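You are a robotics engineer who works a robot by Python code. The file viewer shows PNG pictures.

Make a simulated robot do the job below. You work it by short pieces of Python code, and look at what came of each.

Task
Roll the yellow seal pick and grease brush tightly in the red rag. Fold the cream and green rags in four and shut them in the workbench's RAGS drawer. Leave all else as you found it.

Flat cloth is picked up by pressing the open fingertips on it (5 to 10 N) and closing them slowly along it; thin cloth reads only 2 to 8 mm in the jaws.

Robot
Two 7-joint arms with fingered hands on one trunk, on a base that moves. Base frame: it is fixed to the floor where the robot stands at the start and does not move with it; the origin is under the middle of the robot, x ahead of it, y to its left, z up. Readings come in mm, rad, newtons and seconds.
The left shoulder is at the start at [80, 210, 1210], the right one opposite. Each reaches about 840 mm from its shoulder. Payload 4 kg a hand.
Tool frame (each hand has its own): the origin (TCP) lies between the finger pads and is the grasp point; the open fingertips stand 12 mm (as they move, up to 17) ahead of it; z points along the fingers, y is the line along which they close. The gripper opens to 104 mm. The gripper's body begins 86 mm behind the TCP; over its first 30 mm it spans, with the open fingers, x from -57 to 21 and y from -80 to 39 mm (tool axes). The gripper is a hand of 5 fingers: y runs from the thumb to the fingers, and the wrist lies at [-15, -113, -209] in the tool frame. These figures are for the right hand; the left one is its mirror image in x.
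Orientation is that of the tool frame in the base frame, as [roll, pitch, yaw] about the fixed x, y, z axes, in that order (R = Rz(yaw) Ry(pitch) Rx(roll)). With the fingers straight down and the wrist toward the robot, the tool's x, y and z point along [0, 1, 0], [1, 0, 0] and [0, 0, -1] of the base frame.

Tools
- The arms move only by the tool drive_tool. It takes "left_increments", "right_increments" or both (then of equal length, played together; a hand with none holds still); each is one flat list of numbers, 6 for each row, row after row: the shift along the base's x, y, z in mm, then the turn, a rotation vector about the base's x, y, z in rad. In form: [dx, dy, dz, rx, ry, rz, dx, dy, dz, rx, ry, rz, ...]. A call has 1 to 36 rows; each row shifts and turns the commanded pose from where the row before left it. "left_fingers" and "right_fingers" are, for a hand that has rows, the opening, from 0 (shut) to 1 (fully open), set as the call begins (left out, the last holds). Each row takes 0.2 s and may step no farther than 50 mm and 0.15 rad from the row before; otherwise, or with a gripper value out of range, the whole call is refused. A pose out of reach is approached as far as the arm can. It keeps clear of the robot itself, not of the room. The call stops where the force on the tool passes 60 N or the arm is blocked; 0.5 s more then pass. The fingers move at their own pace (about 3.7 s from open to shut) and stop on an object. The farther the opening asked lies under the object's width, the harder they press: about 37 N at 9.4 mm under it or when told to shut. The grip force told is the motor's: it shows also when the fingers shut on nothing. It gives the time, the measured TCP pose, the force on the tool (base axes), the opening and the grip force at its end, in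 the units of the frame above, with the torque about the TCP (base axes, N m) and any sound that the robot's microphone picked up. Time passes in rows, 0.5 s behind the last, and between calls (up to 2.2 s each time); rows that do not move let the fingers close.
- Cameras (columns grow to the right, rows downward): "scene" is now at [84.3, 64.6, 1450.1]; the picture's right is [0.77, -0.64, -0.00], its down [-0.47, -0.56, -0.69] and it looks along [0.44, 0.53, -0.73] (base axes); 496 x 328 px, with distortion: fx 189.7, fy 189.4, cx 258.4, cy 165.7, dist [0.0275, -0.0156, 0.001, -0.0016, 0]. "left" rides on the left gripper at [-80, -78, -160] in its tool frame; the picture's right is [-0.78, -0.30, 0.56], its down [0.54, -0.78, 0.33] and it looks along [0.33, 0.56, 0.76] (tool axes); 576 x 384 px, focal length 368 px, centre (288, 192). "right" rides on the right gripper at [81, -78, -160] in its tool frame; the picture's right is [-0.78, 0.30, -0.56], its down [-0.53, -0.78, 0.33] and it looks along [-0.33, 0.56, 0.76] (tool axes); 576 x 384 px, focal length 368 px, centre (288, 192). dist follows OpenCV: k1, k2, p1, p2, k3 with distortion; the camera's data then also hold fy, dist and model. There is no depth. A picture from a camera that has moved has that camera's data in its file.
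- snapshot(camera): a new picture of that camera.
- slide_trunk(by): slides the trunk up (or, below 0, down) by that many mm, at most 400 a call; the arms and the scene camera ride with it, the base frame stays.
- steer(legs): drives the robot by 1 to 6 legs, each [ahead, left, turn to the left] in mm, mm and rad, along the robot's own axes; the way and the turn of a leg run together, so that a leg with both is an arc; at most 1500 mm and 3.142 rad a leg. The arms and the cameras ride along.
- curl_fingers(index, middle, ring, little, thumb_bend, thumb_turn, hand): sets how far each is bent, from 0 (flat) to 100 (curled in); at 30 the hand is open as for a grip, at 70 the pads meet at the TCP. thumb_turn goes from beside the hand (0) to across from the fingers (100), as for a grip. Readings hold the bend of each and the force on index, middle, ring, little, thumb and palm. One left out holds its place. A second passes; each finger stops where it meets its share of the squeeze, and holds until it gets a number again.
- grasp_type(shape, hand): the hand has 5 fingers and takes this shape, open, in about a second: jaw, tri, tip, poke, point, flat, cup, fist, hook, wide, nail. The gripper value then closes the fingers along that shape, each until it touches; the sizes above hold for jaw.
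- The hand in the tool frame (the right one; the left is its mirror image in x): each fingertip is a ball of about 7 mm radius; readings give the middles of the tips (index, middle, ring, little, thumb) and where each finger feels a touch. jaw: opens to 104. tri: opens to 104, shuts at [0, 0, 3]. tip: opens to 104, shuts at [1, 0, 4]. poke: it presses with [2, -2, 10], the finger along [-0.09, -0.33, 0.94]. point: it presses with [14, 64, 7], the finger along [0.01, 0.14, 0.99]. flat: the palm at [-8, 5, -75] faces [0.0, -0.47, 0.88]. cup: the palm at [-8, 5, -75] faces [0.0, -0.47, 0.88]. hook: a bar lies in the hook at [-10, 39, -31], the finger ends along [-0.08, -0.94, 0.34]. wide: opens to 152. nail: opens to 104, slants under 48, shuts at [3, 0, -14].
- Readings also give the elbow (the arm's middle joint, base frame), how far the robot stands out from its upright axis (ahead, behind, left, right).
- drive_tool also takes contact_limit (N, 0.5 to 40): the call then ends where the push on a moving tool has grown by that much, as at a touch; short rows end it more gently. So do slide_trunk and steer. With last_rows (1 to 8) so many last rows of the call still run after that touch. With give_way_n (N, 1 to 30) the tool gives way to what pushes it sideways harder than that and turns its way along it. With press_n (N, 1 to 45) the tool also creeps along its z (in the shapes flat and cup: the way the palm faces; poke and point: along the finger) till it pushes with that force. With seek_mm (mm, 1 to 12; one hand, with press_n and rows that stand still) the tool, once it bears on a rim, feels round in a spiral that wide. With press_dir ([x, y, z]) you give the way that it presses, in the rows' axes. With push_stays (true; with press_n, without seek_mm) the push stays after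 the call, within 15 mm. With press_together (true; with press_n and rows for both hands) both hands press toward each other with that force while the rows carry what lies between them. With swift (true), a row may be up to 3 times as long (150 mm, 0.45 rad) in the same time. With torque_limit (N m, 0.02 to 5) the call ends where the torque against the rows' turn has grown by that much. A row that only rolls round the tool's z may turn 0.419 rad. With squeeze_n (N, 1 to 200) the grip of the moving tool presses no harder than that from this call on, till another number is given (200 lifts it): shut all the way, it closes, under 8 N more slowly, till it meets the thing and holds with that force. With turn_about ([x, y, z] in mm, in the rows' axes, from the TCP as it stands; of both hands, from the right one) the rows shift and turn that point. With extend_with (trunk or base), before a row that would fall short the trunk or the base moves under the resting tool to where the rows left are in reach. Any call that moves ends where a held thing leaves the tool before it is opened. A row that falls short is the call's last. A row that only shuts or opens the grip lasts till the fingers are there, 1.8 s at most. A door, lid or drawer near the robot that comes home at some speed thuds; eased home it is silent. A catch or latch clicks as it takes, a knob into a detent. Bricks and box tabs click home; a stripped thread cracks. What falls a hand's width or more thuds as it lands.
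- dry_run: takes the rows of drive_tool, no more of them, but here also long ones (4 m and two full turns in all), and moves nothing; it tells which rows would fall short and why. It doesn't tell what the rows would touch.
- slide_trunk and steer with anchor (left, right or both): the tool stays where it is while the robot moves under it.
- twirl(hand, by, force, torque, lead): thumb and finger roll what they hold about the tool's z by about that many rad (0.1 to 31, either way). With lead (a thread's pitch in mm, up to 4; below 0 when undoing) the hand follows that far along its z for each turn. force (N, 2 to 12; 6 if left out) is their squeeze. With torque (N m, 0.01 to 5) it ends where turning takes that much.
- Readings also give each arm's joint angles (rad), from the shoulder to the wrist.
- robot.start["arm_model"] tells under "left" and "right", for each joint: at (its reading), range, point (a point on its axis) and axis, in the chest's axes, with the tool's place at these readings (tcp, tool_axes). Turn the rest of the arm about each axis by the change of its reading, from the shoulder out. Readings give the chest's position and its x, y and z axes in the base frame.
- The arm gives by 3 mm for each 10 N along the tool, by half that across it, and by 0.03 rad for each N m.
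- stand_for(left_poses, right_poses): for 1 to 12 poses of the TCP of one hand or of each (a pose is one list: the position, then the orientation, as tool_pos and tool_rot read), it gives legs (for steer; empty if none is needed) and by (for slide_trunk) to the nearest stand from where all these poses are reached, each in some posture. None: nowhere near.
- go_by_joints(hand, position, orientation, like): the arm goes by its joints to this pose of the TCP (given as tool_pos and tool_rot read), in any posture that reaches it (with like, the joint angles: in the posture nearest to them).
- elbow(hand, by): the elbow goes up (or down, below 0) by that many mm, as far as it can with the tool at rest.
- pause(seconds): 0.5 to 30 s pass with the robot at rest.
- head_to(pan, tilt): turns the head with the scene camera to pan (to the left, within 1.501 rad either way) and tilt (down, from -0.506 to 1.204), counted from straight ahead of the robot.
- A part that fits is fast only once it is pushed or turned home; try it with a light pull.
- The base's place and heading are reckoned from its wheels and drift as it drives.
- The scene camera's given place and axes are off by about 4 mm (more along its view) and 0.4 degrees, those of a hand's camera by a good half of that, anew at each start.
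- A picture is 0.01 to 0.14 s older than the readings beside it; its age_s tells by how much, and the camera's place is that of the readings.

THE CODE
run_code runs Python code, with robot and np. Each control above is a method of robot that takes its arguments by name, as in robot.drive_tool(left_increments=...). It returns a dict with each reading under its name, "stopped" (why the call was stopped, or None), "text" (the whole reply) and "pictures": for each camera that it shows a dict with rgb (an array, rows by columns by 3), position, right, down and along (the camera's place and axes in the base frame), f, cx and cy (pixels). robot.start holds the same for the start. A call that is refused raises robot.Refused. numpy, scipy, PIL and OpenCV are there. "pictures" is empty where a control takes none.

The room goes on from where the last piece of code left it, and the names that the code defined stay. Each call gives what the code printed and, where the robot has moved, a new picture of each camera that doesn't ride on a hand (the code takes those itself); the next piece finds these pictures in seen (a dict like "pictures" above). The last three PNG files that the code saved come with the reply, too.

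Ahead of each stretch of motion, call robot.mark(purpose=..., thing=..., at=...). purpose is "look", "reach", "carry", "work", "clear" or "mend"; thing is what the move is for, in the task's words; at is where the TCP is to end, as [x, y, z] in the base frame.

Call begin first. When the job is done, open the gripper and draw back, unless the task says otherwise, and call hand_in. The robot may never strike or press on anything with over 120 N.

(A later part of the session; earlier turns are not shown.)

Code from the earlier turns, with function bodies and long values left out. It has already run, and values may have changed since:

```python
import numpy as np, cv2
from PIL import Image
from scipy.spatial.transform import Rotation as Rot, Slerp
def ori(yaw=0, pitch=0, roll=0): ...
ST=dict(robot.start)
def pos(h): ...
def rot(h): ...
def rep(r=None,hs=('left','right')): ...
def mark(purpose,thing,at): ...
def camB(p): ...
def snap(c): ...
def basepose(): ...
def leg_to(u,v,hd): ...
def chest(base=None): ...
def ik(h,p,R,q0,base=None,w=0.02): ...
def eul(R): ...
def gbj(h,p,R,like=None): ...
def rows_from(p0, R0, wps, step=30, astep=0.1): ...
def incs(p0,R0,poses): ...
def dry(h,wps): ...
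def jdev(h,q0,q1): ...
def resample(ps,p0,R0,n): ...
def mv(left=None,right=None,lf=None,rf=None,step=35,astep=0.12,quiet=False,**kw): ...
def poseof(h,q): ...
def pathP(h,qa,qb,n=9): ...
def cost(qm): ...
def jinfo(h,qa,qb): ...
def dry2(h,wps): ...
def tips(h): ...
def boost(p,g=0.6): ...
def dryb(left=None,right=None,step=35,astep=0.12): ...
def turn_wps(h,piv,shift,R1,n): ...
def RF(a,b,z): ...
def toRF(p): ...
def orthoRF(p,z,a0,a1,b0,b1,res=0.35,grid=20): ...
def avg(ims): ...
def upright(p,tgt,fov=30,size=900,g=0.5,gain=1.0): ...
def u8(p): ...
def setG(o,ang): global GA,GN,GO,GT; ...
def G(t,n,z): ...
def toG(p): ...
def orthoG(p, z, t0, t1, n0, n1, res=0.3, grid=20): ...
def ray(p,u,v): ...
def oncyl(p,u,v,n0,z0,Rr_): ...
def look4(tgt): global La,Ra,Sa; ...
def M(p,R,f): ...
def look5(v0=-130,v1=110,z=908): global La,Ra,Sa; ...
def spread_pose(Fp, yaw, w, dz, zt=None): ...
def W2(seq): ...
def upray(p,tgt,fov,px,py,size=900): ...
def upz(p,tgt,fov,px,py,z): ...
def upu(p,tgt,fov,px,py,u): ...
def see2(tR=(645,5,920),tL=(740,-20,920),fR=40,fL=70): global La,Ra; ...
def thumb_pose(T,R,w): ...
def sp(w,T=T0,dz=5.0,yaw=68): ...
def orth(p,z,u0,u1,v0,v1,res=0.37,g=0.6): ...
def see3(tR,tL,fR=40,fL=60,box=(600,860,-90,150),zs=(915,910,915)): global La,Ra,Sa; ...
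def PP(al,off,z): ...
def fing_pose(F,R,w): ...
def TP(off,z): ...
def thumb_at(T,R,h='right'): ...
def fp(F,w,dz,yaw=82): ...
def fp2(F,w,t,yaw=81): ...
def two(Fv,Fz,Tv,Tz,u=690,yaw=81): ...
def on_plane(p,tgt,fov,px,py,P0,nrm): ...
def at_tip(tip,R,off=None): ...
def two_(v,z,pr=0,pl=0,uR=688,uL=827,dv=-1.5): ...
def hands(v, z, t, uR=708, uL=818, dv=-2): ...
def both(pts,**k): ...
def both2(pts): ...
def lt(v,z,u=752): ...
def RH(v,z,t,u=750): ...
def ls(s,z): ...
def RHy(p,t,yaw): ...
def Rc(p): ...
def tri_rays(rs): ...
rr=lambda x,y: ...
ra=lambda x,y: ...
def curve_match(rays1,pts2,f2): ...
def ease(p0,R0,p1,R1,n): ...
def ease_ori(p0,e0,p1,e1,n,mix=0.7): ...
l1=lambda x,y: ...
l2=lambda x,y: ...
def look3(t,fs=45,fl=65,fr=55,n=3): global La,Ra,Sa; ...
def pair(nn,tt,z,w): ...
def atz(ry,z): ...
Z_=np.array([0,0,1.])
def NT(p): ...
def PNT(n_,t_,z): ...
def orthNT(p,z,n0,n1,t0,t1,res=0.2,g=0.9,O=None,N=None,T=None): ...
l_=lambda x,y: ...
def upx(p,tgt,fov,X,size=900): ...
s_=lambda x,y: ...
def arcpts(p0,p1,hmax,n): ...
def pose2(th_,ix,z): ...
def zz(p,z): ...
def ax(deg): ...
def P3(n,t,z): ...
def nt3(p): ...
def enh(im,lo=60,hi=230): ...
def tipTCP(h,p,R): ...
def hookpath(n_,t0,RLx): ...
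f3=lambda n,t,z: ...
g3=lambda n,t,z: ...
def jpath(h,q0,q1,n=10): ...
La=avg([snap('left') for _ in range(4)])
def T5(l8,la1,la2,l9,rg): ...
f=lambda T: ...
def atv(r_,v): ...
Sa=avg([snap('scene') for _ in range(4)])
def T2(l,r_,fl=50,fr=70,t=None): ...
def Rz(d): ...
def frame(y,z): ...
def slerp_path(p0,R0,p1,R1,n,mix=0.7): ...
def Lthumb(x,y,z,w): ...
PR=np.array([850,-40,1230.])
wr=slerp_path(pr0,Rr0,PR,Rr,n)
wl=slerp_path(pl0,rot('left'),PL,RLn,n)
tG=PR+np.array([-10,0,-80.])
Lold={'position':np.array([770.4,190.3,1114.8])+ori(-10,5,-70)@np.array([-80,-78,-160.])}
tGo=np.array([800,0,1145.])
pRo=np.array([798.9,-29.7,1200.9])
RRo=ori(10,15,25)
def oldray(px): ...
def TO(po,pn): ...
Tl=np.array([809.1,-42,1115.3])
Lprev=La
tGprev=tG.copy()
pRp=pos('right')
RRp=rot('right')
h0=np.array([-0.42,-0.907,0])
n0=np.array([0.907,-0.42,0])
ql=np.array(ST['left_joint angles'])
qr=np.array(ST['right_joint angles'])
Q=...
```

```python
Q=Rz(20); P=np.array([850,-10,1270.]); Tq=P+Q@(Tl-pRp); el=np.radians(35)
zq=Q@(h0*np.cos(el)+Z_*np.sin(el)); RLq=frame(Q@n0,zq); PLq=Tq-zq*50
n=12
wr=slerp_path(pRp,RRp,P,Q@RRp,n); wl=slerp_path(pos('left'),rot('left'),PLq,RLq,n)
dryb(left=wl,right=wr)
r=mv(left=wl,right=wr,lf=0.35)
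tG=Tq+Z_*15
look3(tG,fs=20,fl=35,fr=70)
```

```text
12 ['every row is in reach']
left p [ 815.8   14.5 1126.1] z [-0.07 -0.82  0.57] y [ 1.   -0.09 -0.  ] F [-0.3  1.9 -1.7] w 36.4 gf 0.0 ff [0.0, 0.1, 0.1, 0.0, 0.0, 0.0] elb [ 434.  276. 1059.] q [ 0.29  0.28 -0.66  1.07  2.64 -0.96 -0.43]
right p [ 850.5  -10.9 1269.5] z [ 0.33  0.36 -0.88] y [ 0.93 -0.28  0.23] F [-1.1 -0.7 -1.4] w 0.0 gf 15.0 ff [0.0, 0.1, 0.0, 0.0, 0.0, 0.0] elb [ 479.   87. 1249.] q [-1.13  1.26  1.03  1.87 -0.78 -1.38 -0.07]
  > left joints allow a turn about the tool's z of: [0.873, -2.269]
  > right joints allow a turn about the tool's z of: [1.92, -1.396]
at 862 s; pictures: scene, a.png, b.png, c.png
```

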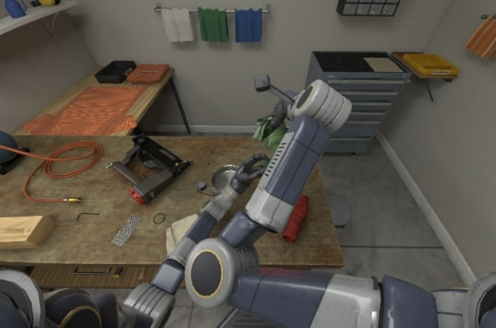

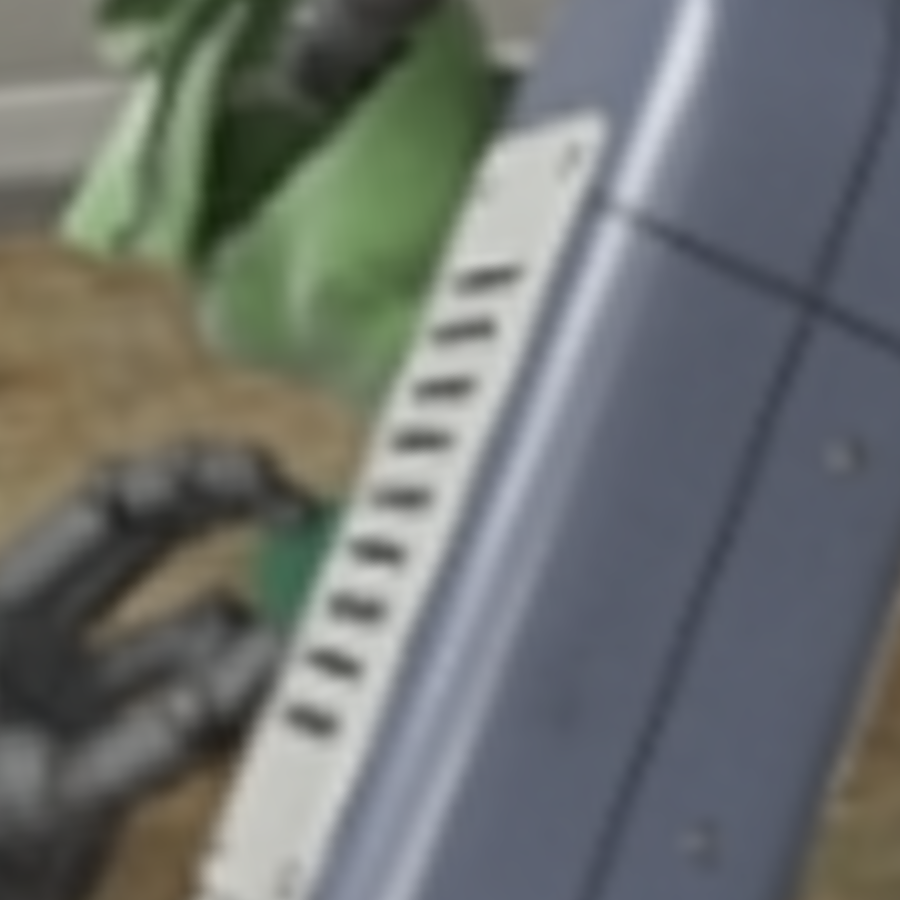

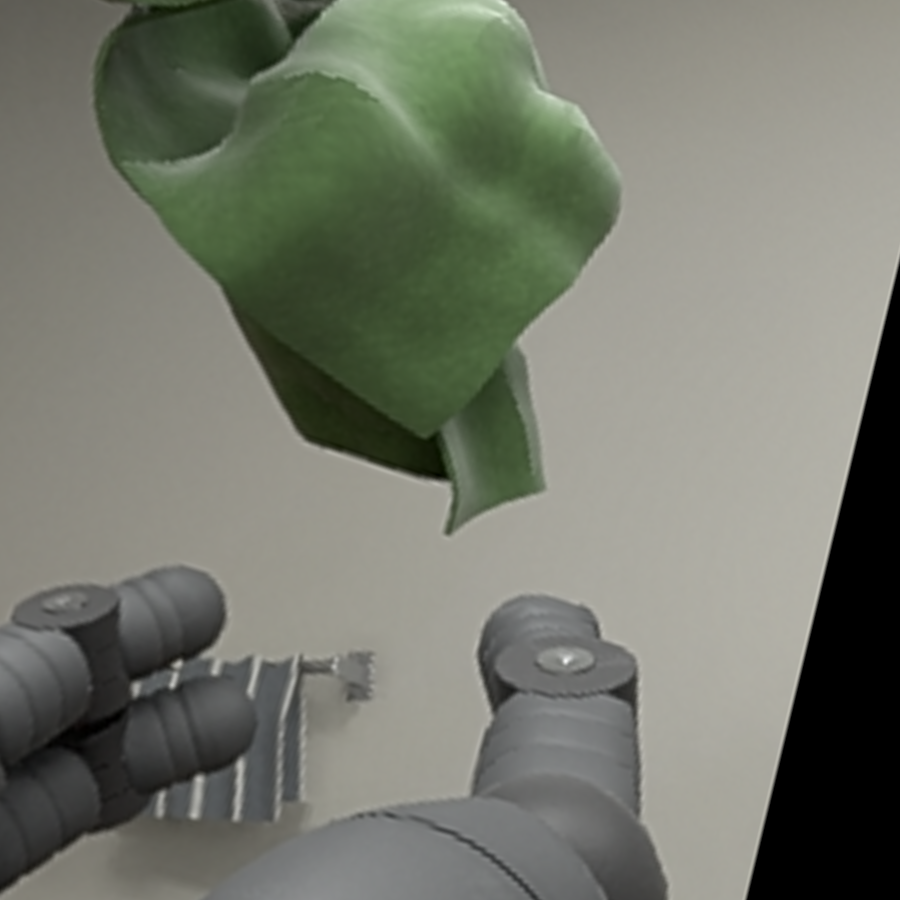

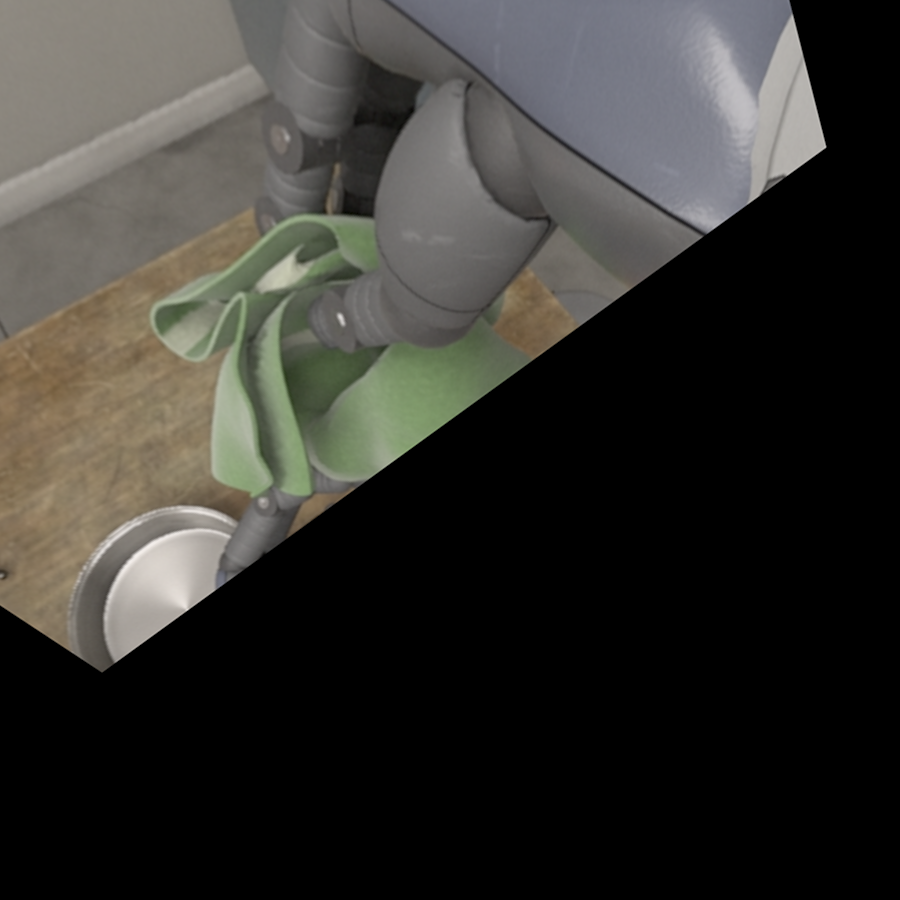

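```python
def xr(o,d,p_,R_): Q=rot('right')@R_.T; return pos('right')+Q@(o-p_),Q@d
def T3v(po,pp,pn):
    rs=[upray(La,tG,35,*pn,900),xr(*upray(Lprev,tGprev,40,*pp,900),pRp,RRp)]
    if po: rs.append(xr(*upray(Lold,tGo,50,*po,900),pRo,RRo))
    return tri_rays(rs)
tl=T3v((557,554),(551,581),(449,535)); print('tail',tl, T3v(None,(551,581),(449,535)))
lb=T3v(None,(525,531),(424,437)); print('lobe',lb,T3v((521,527),(525,531),(424,437)),T3v((545,525),(525,531),(424,437)))
rf_=T3v(None,(655,520),(545,488)); print('rfold',rf_,T3v(None,(630,535),(545,488)),T3v(None,(668,497),(545,488)))
le=T3v(None,(534,526),(452,470)); print('left edge',le,T3v(None,(534,526),(445,440)))
RL=rot('left'); a=tl[0]
for nm,X in (('lobe',lb),('rfold',rf_),('le',le)): print(nm,((X[0]-a)@RL).round(1))
print('tips',((tips('left')[[0,1,4]]-a)@RL).round(1))
Image.fromarray(upright(La,a+Z_*10,16,900,0.7)).save('a.png')
```

```text
tail (array([ 813.1,  -26.8, 1154.8]), [0.7, 0.1, 0.7]) (array([ 812.5,  -26.2, 1155. ]), [0.1, 0.1])
lobe (array([ 814.5,  -18.2, 1169.7]), [0.2, 0.2]) (array([ 823.2,  -27. , 1168.9]), [7.2, 1.8, 6.5]) (array([ 817.8,  -21.9, 1169.6]), [2.6, 1.1, 2.1])
rfold (array([ 801.7,  -55.9, 1169.9]), [0.2, 0.2]) (array([ 799.7,  -43.9, 1167.1]), [0.3, 0.3]) (array([ 804.5,  -66.1, 1173.8]), [1.2, 1.2])
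left edge (array([ 813.2,  -23.2, 1168. ]), [3.1, 3.1]) (array([ 812.1,  -20.1, 1170.4]), [0.8, 0.8])
lobe [-17.2   0.6   1.4]
rfold [ 4.8 -8.9 33.2]
le [-12.9  -0.3   4.6]
tips [[ -9.4  24.1 -47. ]
 [  8.9  24.7 -46.5]
 [ -0.5 -26.8 -48.1]]
at 862 s; pictures: a.png
```

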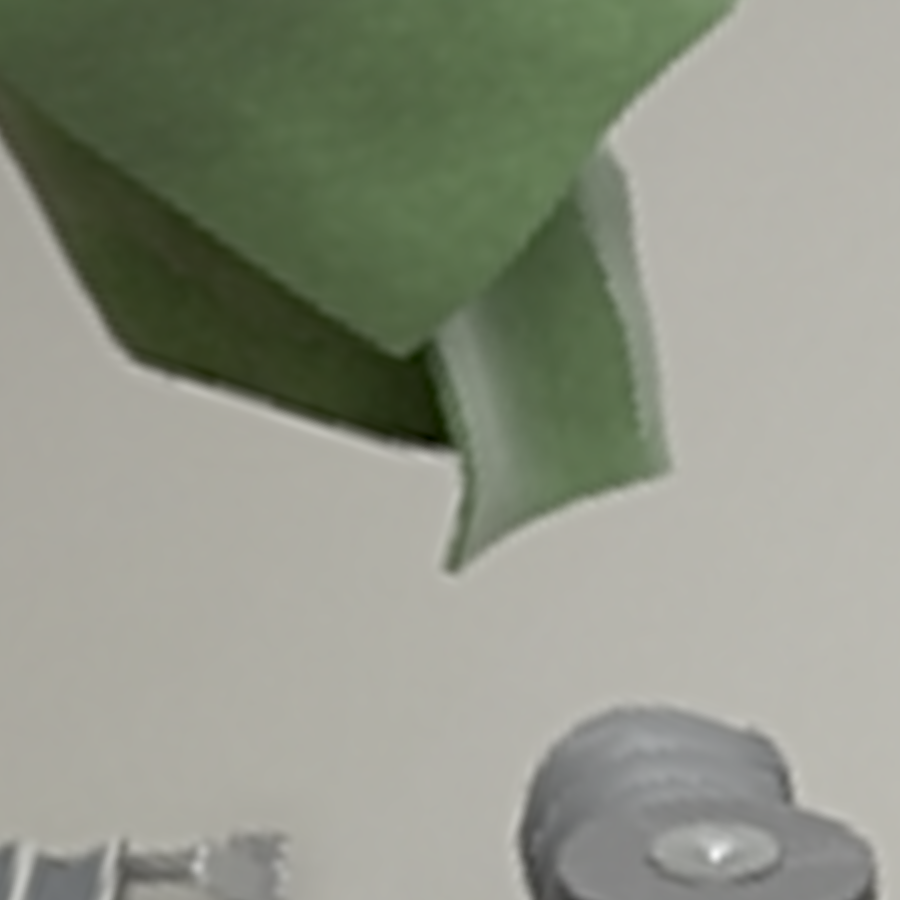

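```python
RL2=Rot.from_rotvec(RL[:,1]*np.radians(-10)).as_matrix()@RL
print(RL2[:,2].round(2))
Pp=a+RL2@np.array([-4,-2,13.5-3.5])
wl=[(Pp-RL2[:,2]*28,RL2,4),(Pp,RL2,5)]
dryb(left=wl)
```

```text
[-0.06 -0.7   0.71]
9 ['every row is in reach']
at 862 s; pictures: scene
```

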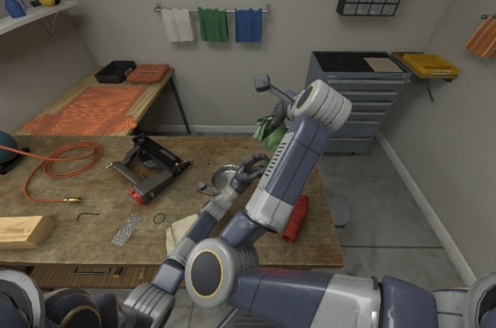

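```python
mark('reach','green rag',Pp)
r=mv(left=wl,lf=0.3)
print('tips',((tips('left')[[0,1,4]]-a)@RL2).round(1))
La=avg([snap('left') for _ in range(3)]); Image.fromarray(upright(La,a+Z_*10,30,900,0.7)).save('a.png')
```

```text
left p [ 810.5  -31.  1164.9] z [-0.06 -0.71  0.71] y [ 1.   -0.09  0.  ] F [ 1.2 -1.1 -0.2] w 31.4 gf 0.0 ff [0.1, 0.1, 0.0, 0.1, 0.1, 0.0] elb [ 438.  239. 1058.] q [-0.18  0.28 -0.28  1.07  2.79 -0.92 -0.52]
  > left joints allow a turn about the tool's z of: [0.873, -2.269]
tips [[-13.2  20.7  15.4]
 [  4.8  21.3  14.1]
 [ -3.8 -25.9  12.3]]
at 864 s; pictures: scene, a.png
```

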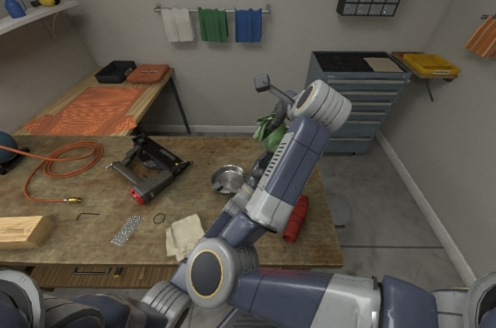

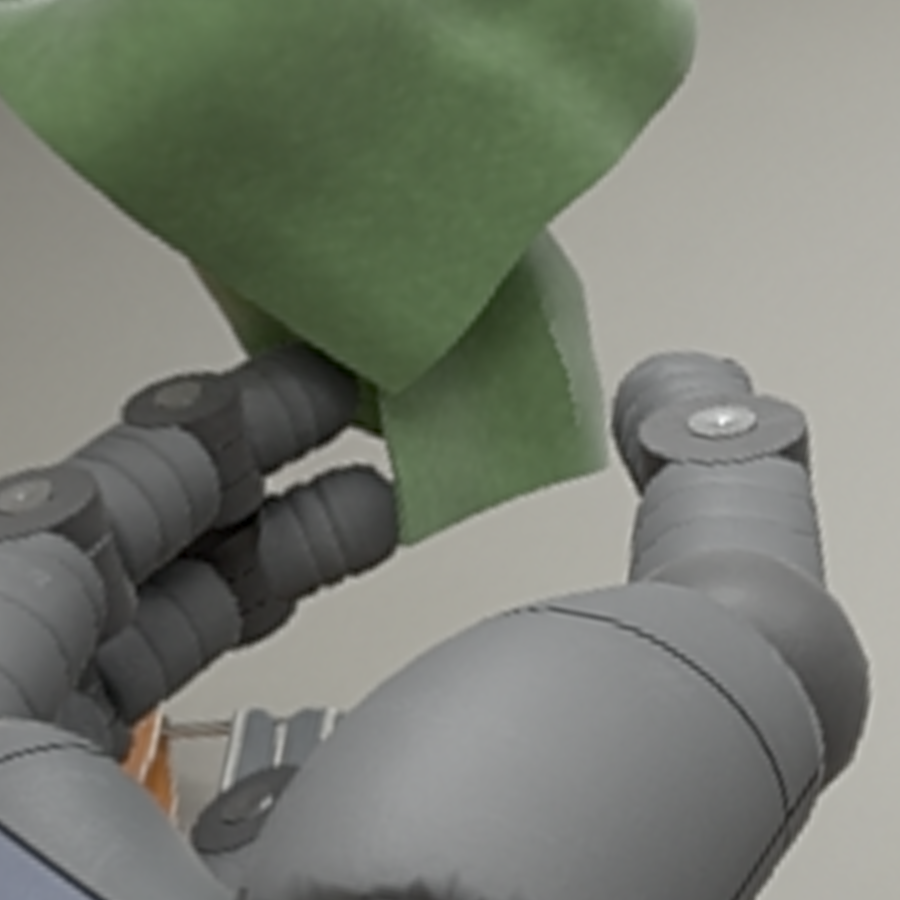

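```python
p0=pos('left')
r=mv(left=[(p0+RL2[:,1]*1.5,RL2,9)],lf=0,squeeze_n=15)
print('tips',((tips('left')[[0,1,4]]-pos('left'))@RL2).round(1))
La=avg([snap('left') for _ in range(3)]); Image.fromarray(upright(La,a+Z_*10,30,900,0.7)).save('a.png')
```

```text
left p [ 812.4  -31.3 1165.5] z [-0.06 -0.71  0.71] y [ 1.   -0.09  0.  ] F [ 3.   0.1 -1.1] w 0.0 gf 14.9 ff [0.0, 0.1, 0.0, 0.0, 0.0, 0.0] elb [ 433.  225. 1058.] q [-0.33  0.28 -0.05  1.06  2.68 -0.94 -0.47]
  > left joints allow a turn about the tool's z of: [0.873, -2.269]
tips [[-8.4  1.9  4.4]
 [ 8.   3.   4.6]
 [ 2.4 -6.3  3.3]]
at 868 s; pictures: scene, a.png
```

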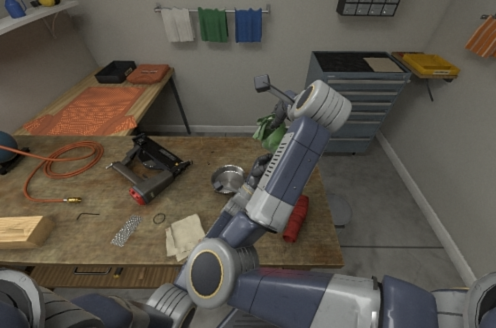

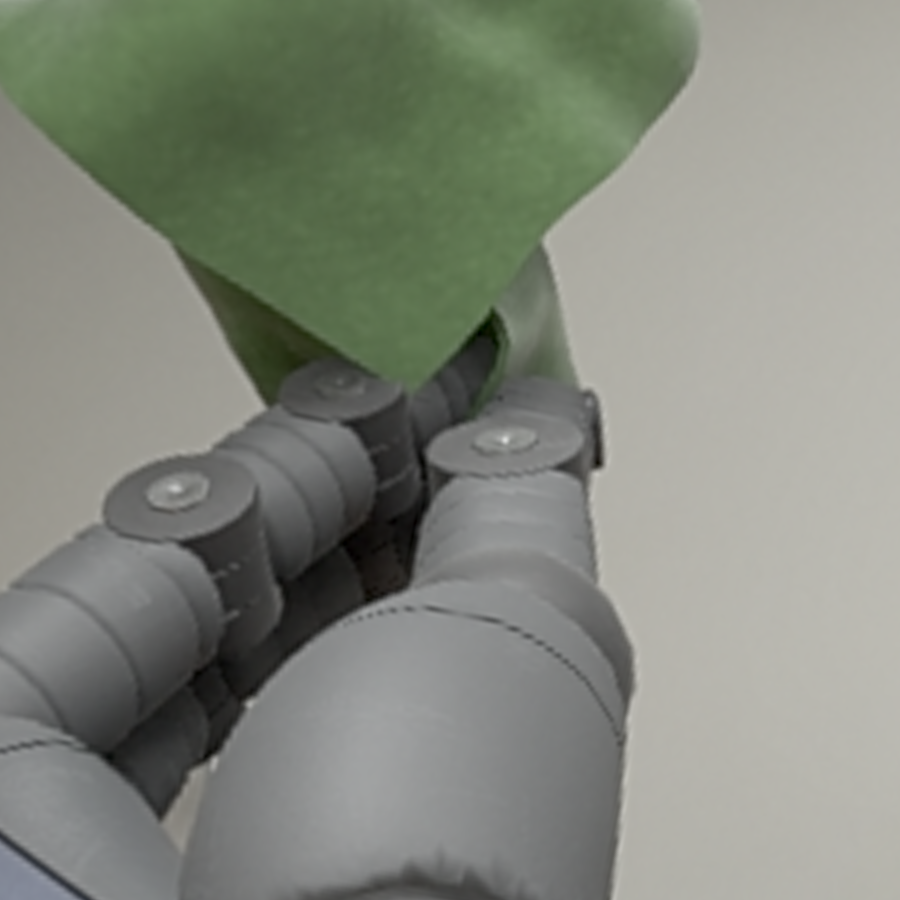

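```python
pl0=pos('left'); pr0=pos('right'); RL0=rot('left'); RR0=rot('right')
PL1=np.array([750,115,1160.]); RL1=ori(-5,5,-70); RR1=ori(10,15,25)
n=14; wl=slerp_path(pl0,RL0,PL1,RL1,n); wr0=slerp_path(pr0,RR0,pr0,RR1,n); wr=[]
r0=pr0-pl0; r1=np.array([15,-110,22.])
for k in range(n):
    x=(k+1)/n; s=0.3*x+0.7*x*x*(3-2*x); d=r0+(r1-r0)*s; d*=(np.linalg.norm(r0)*(1-s)+np.linalg.norm(r1)*s-6*np.sin(np.pi*s))/np.linalg.norm(d)
    wr.append((wl[k][0]+d,wr0[k][1],1))
dryb(left=wl,right=wr)
```

```text
14 ['every row is in reach']
at 868 s; pictures: scene
```

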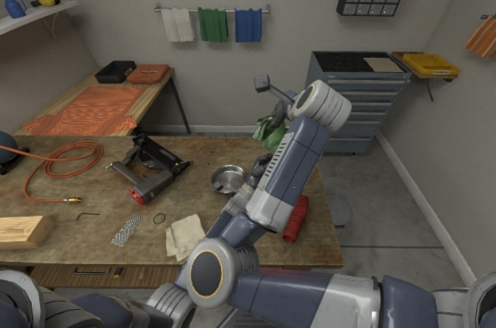

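```python
mark('carry','green rag',PL1)
r=mv(left=wl,right=wr)
tG=pos('left')+np.array([5,-45,-15.])
look3(tG,fs=35,fl=55,fr=70)
```

```text
left p [ 750.1  115.4 1159.4] z [ 0.01 -0.94 -0.34] y [ 1.   -0.    0.03] F [ 1.1 -4.   0.1] w 0.0 gf 15.2 ff [0.1, 0.1, 0.0, 0.0, 0.1, 0.0] elb [ 390.  247. 1052.] q [ 0.22  0.12  0.06  1.96  1.13 -1.36  0.36]
right p [ 764.3    6.7 1182. ] z [ 0.18  0.45 -0.88] y [0.97 0.06 0.23] F [-0.5  2.9  0.3] w 0.0 gf 14.9 ff [0.1, 0.0, 0.1, 0.1, 0.0, 0.0] elb [ 423.   75. 1192.] q [-1.3   1.02  1.34  2.14 -0.32 -1.54 -0.44]
  > left joints allow a turn about the tool's z of: [3.142, -2.618]
  > right joints allow a turn about the tool's z of: [2.618, -4.014]
at 871 s; pictures: scene, a.png, b.png, c.png
```

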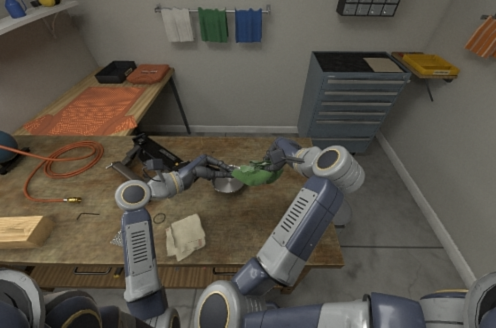

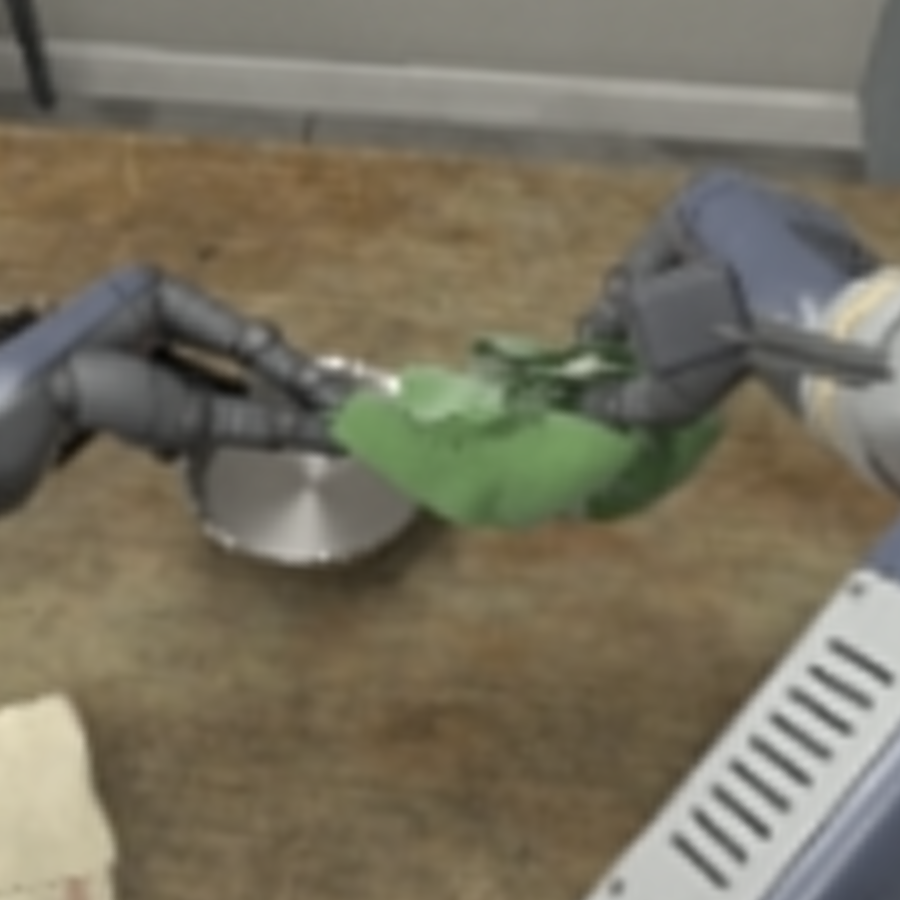

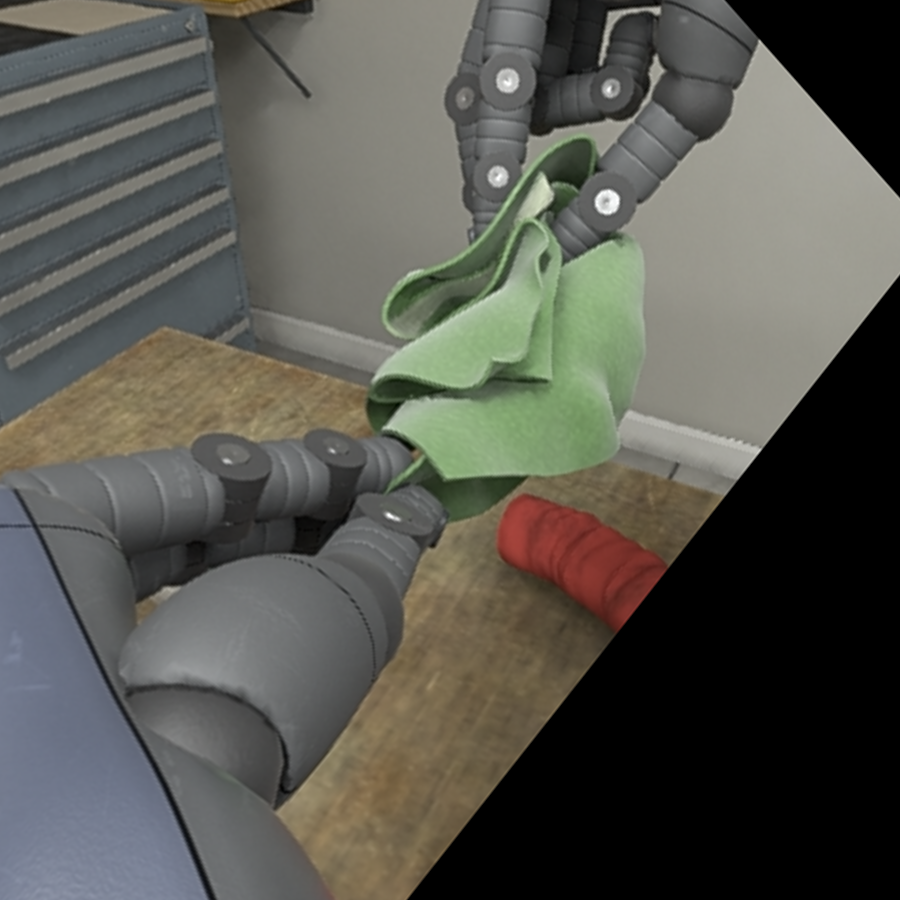

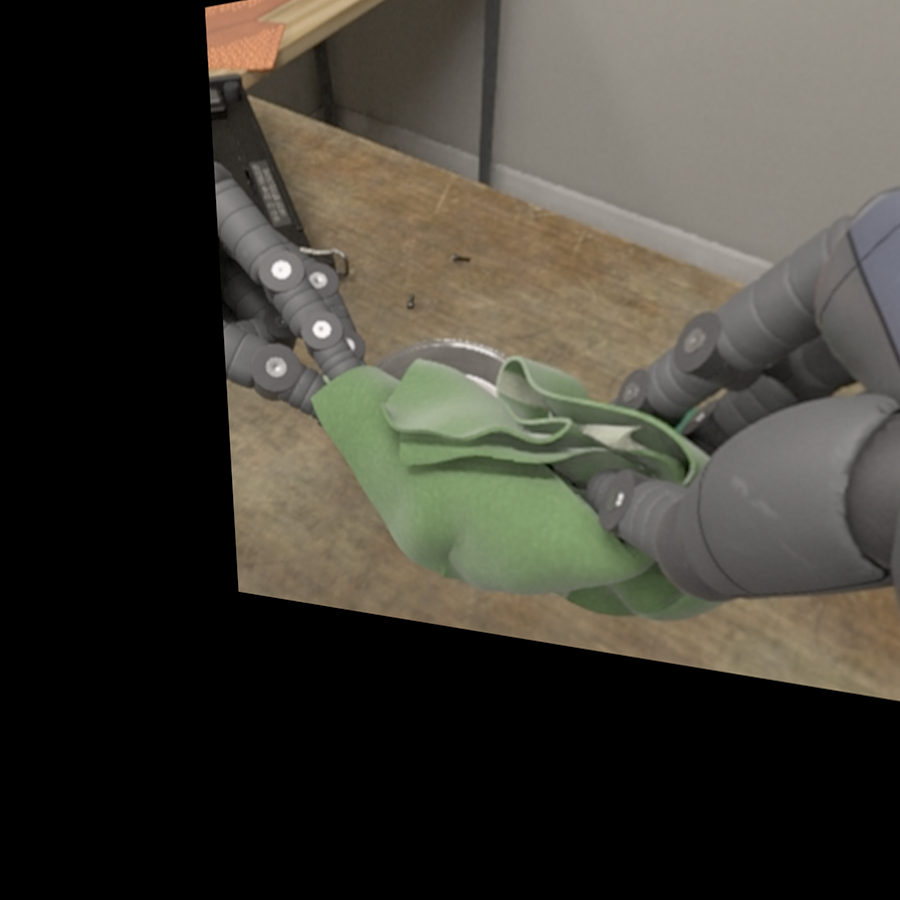

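```python
pr0=pos('right'); RR0=rot('right')
mark('clear','green rag',pr0+np.array([0,-90,30.]))
r=mv(right=[(pr0+np.array([0,8,-10.]),RR0,3),(pr0+np.array([0,8,-10.]),RR0,3),(pr0+np.array([0,-15,5.]),RR0,3)],rf=0.5,quiet=True); rep(r)
La=avg([snap('left') for _ in range(2)]); Image.fromarray(upright(La,pos('left')+np.array([0,-20,-40.]),65,900,0.8)).save('a.png')
```

```text
left p [ 750.2  115.6 1159.7] z [ 0.01 -0.94 -0.34] y [ 1.   -0.    0.03] F [-1.5  0.2 -1. ] w 0.0 gf 14.2 ff [0.0, 0.0, 0.0, 0.1, 0.0, 0.0] elb [ 390.  247. 1052.] q [ 0.22  0.12  0.06  1.96  1.14 -1.36  0.36]
right p [ 764.7   -9.5 1187.4] z [ 0.18  0.45 -0.88] y [0.97 0.06 0.23] F [ 1.1  1.2 -0.4] w 52.4 gf 0.1 ff [0.1, 0.0, 0.1, 0.1, 0.0, 0.1] elb [ 440.   71. 1193.] q [-1.23  1.03  1.32  2.16 -0.3  -1.6  -0.47]
at 873 s; pictures: scene, a.png
```

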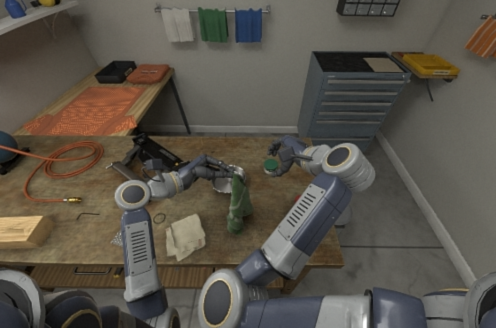

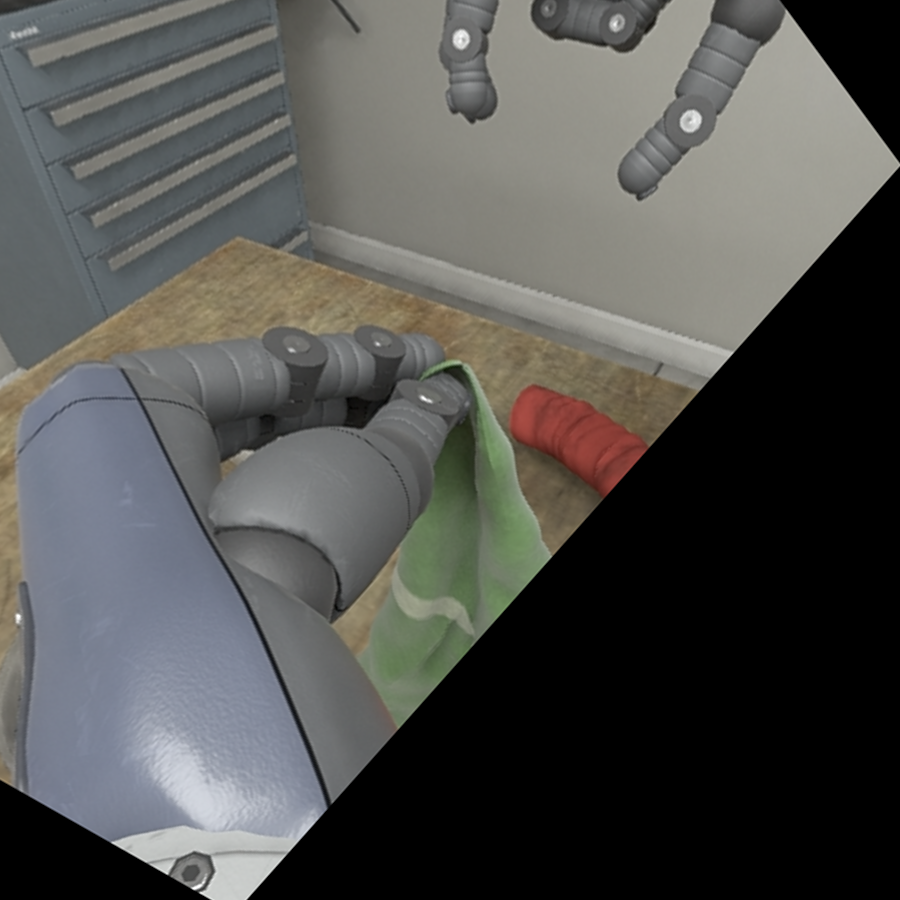

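```python
PL1=np.array([750,95,1250.]); RL1=ori(5,-5,-15)
PR1=np.array([735,-140,1090.]); RR1=ori(5,5,72)
n=13
wl=slerp_path(pos('left'),rot('left'),PL1,RL1,n); wr=slerp_path(pos('right'),rot('right'),PR1,RR1,n)
dryb(left=wl,right=wr)
```

```text
13 ['every row is in reach']
at 875 s; pictures: scene
```

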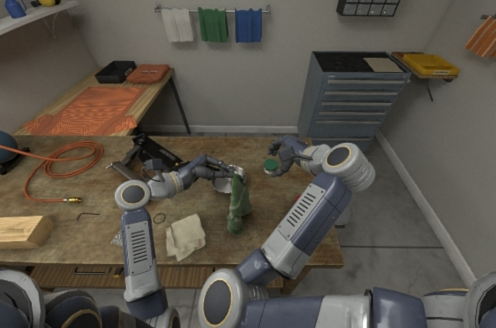

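```python
mark('carry','green rag',PL1)
r=mv(left=wl,right=wr,rf=0.4)
tG=PL1+np.array([0,0,-170.])
look3(tG,fs=40,fl=70,fr=60)
```

```text
left p [ 750.3   94.1 1250. ] z [-0.06 -0.27 -0.96] y [ 0.99  0.06 -0.08] F [-2.2  1.4  0.2] w 0.0 gf 14.9 ff [0.1, 0.0, 0.1, 0.0, 0.0, 0.0] elb [ 625.  352. 1229.] q [ 0.35  1.2  -0.77  1.95  0.84 -2.01  1.16]
right p [ 735.2 -140.5 1090.6] z [ 0.    0.95 -0.3 ] y [1.   0.01 0.02] F [ 1.2 -0.6 -0.4] w 42.8 gf 0.0 ff [0.0, 0.0, 0.0, 0.0, 0.0, 0.1] elb [ 495.  -75. 1096.] q [-0.57  0.55  1.62  1.7   0.81 -2.02 -0.23]
  > left joints allow a turn about the tool's z of: [3.316, -1.396]
  > right joints allow a turn about the tool's z of: [0.873, -1.92]
at 879 s; pictures: scene, a.png, b.png, c.png
```

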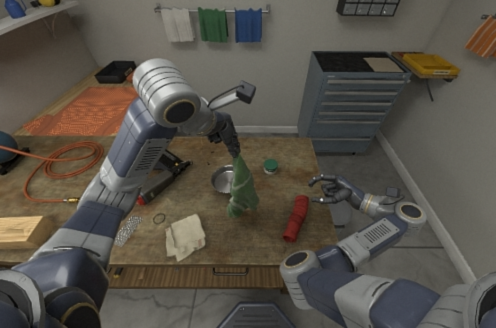

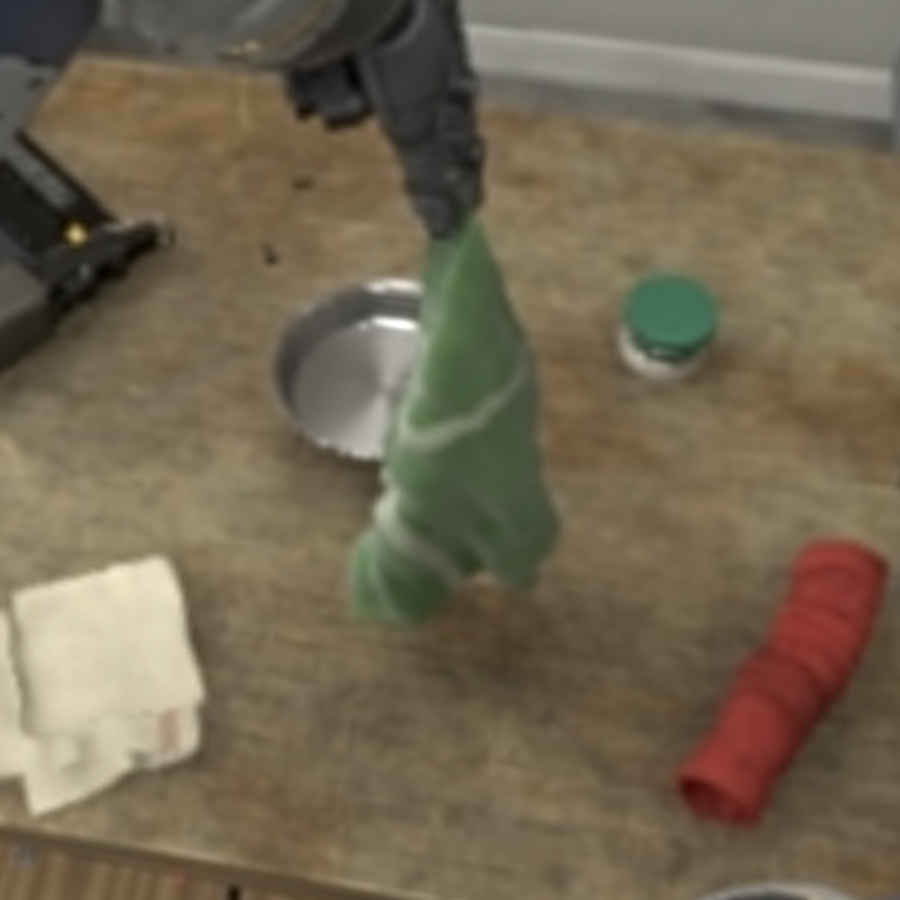

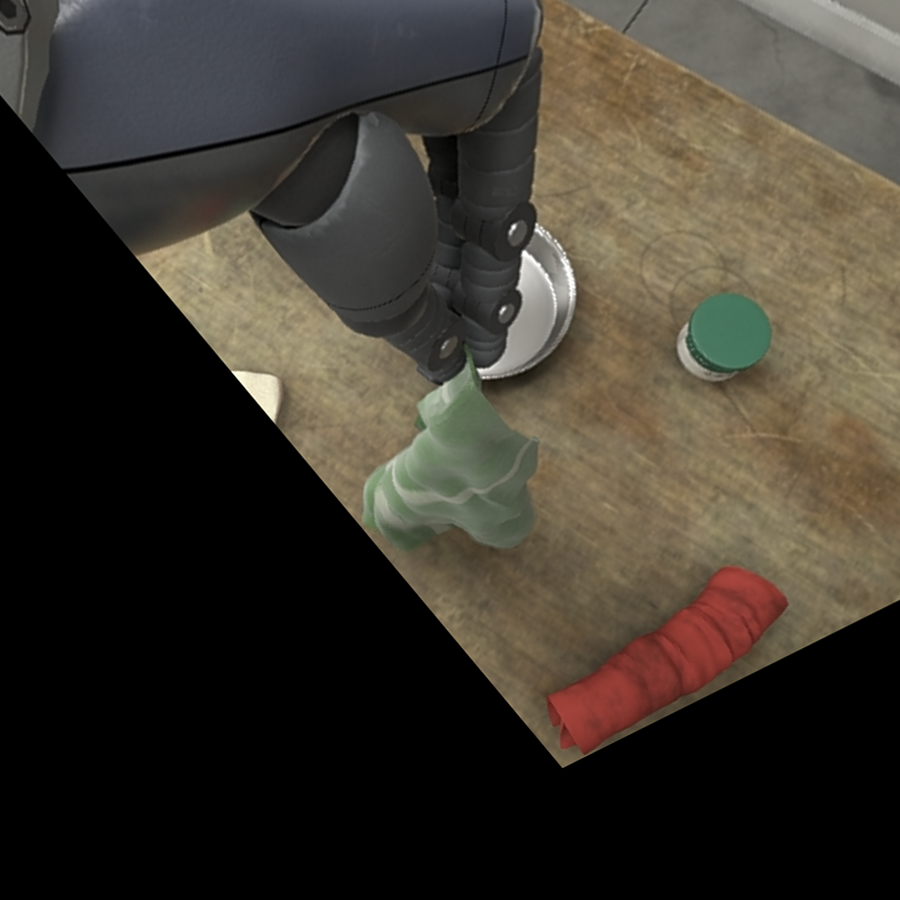

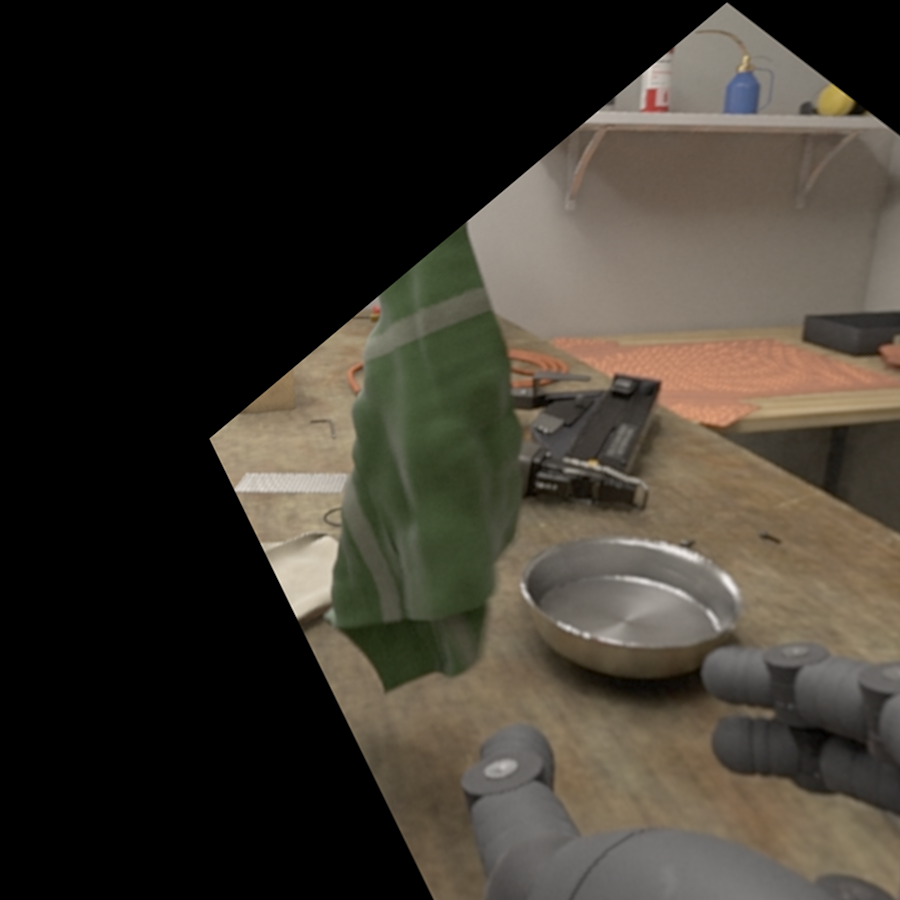

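```python
La=avg([snap('left') for _ in range(5)]); Ra=avg([snap('right') for _ in range(5)])
tG=np.array([755,70,1060.])
Image.fromarray(upright(Sa,tG,22,900,0.8,1.5)).save('a.png')
Image.fromarray(upright(La,tG,24,900,0.9)).save('b.png')
Image.fromarray(upright(Ra,tG,36,900,0.55,1.3)).save('c.png')
```

```text
at 882 s; pictures: a.png, b.png, c.png
```

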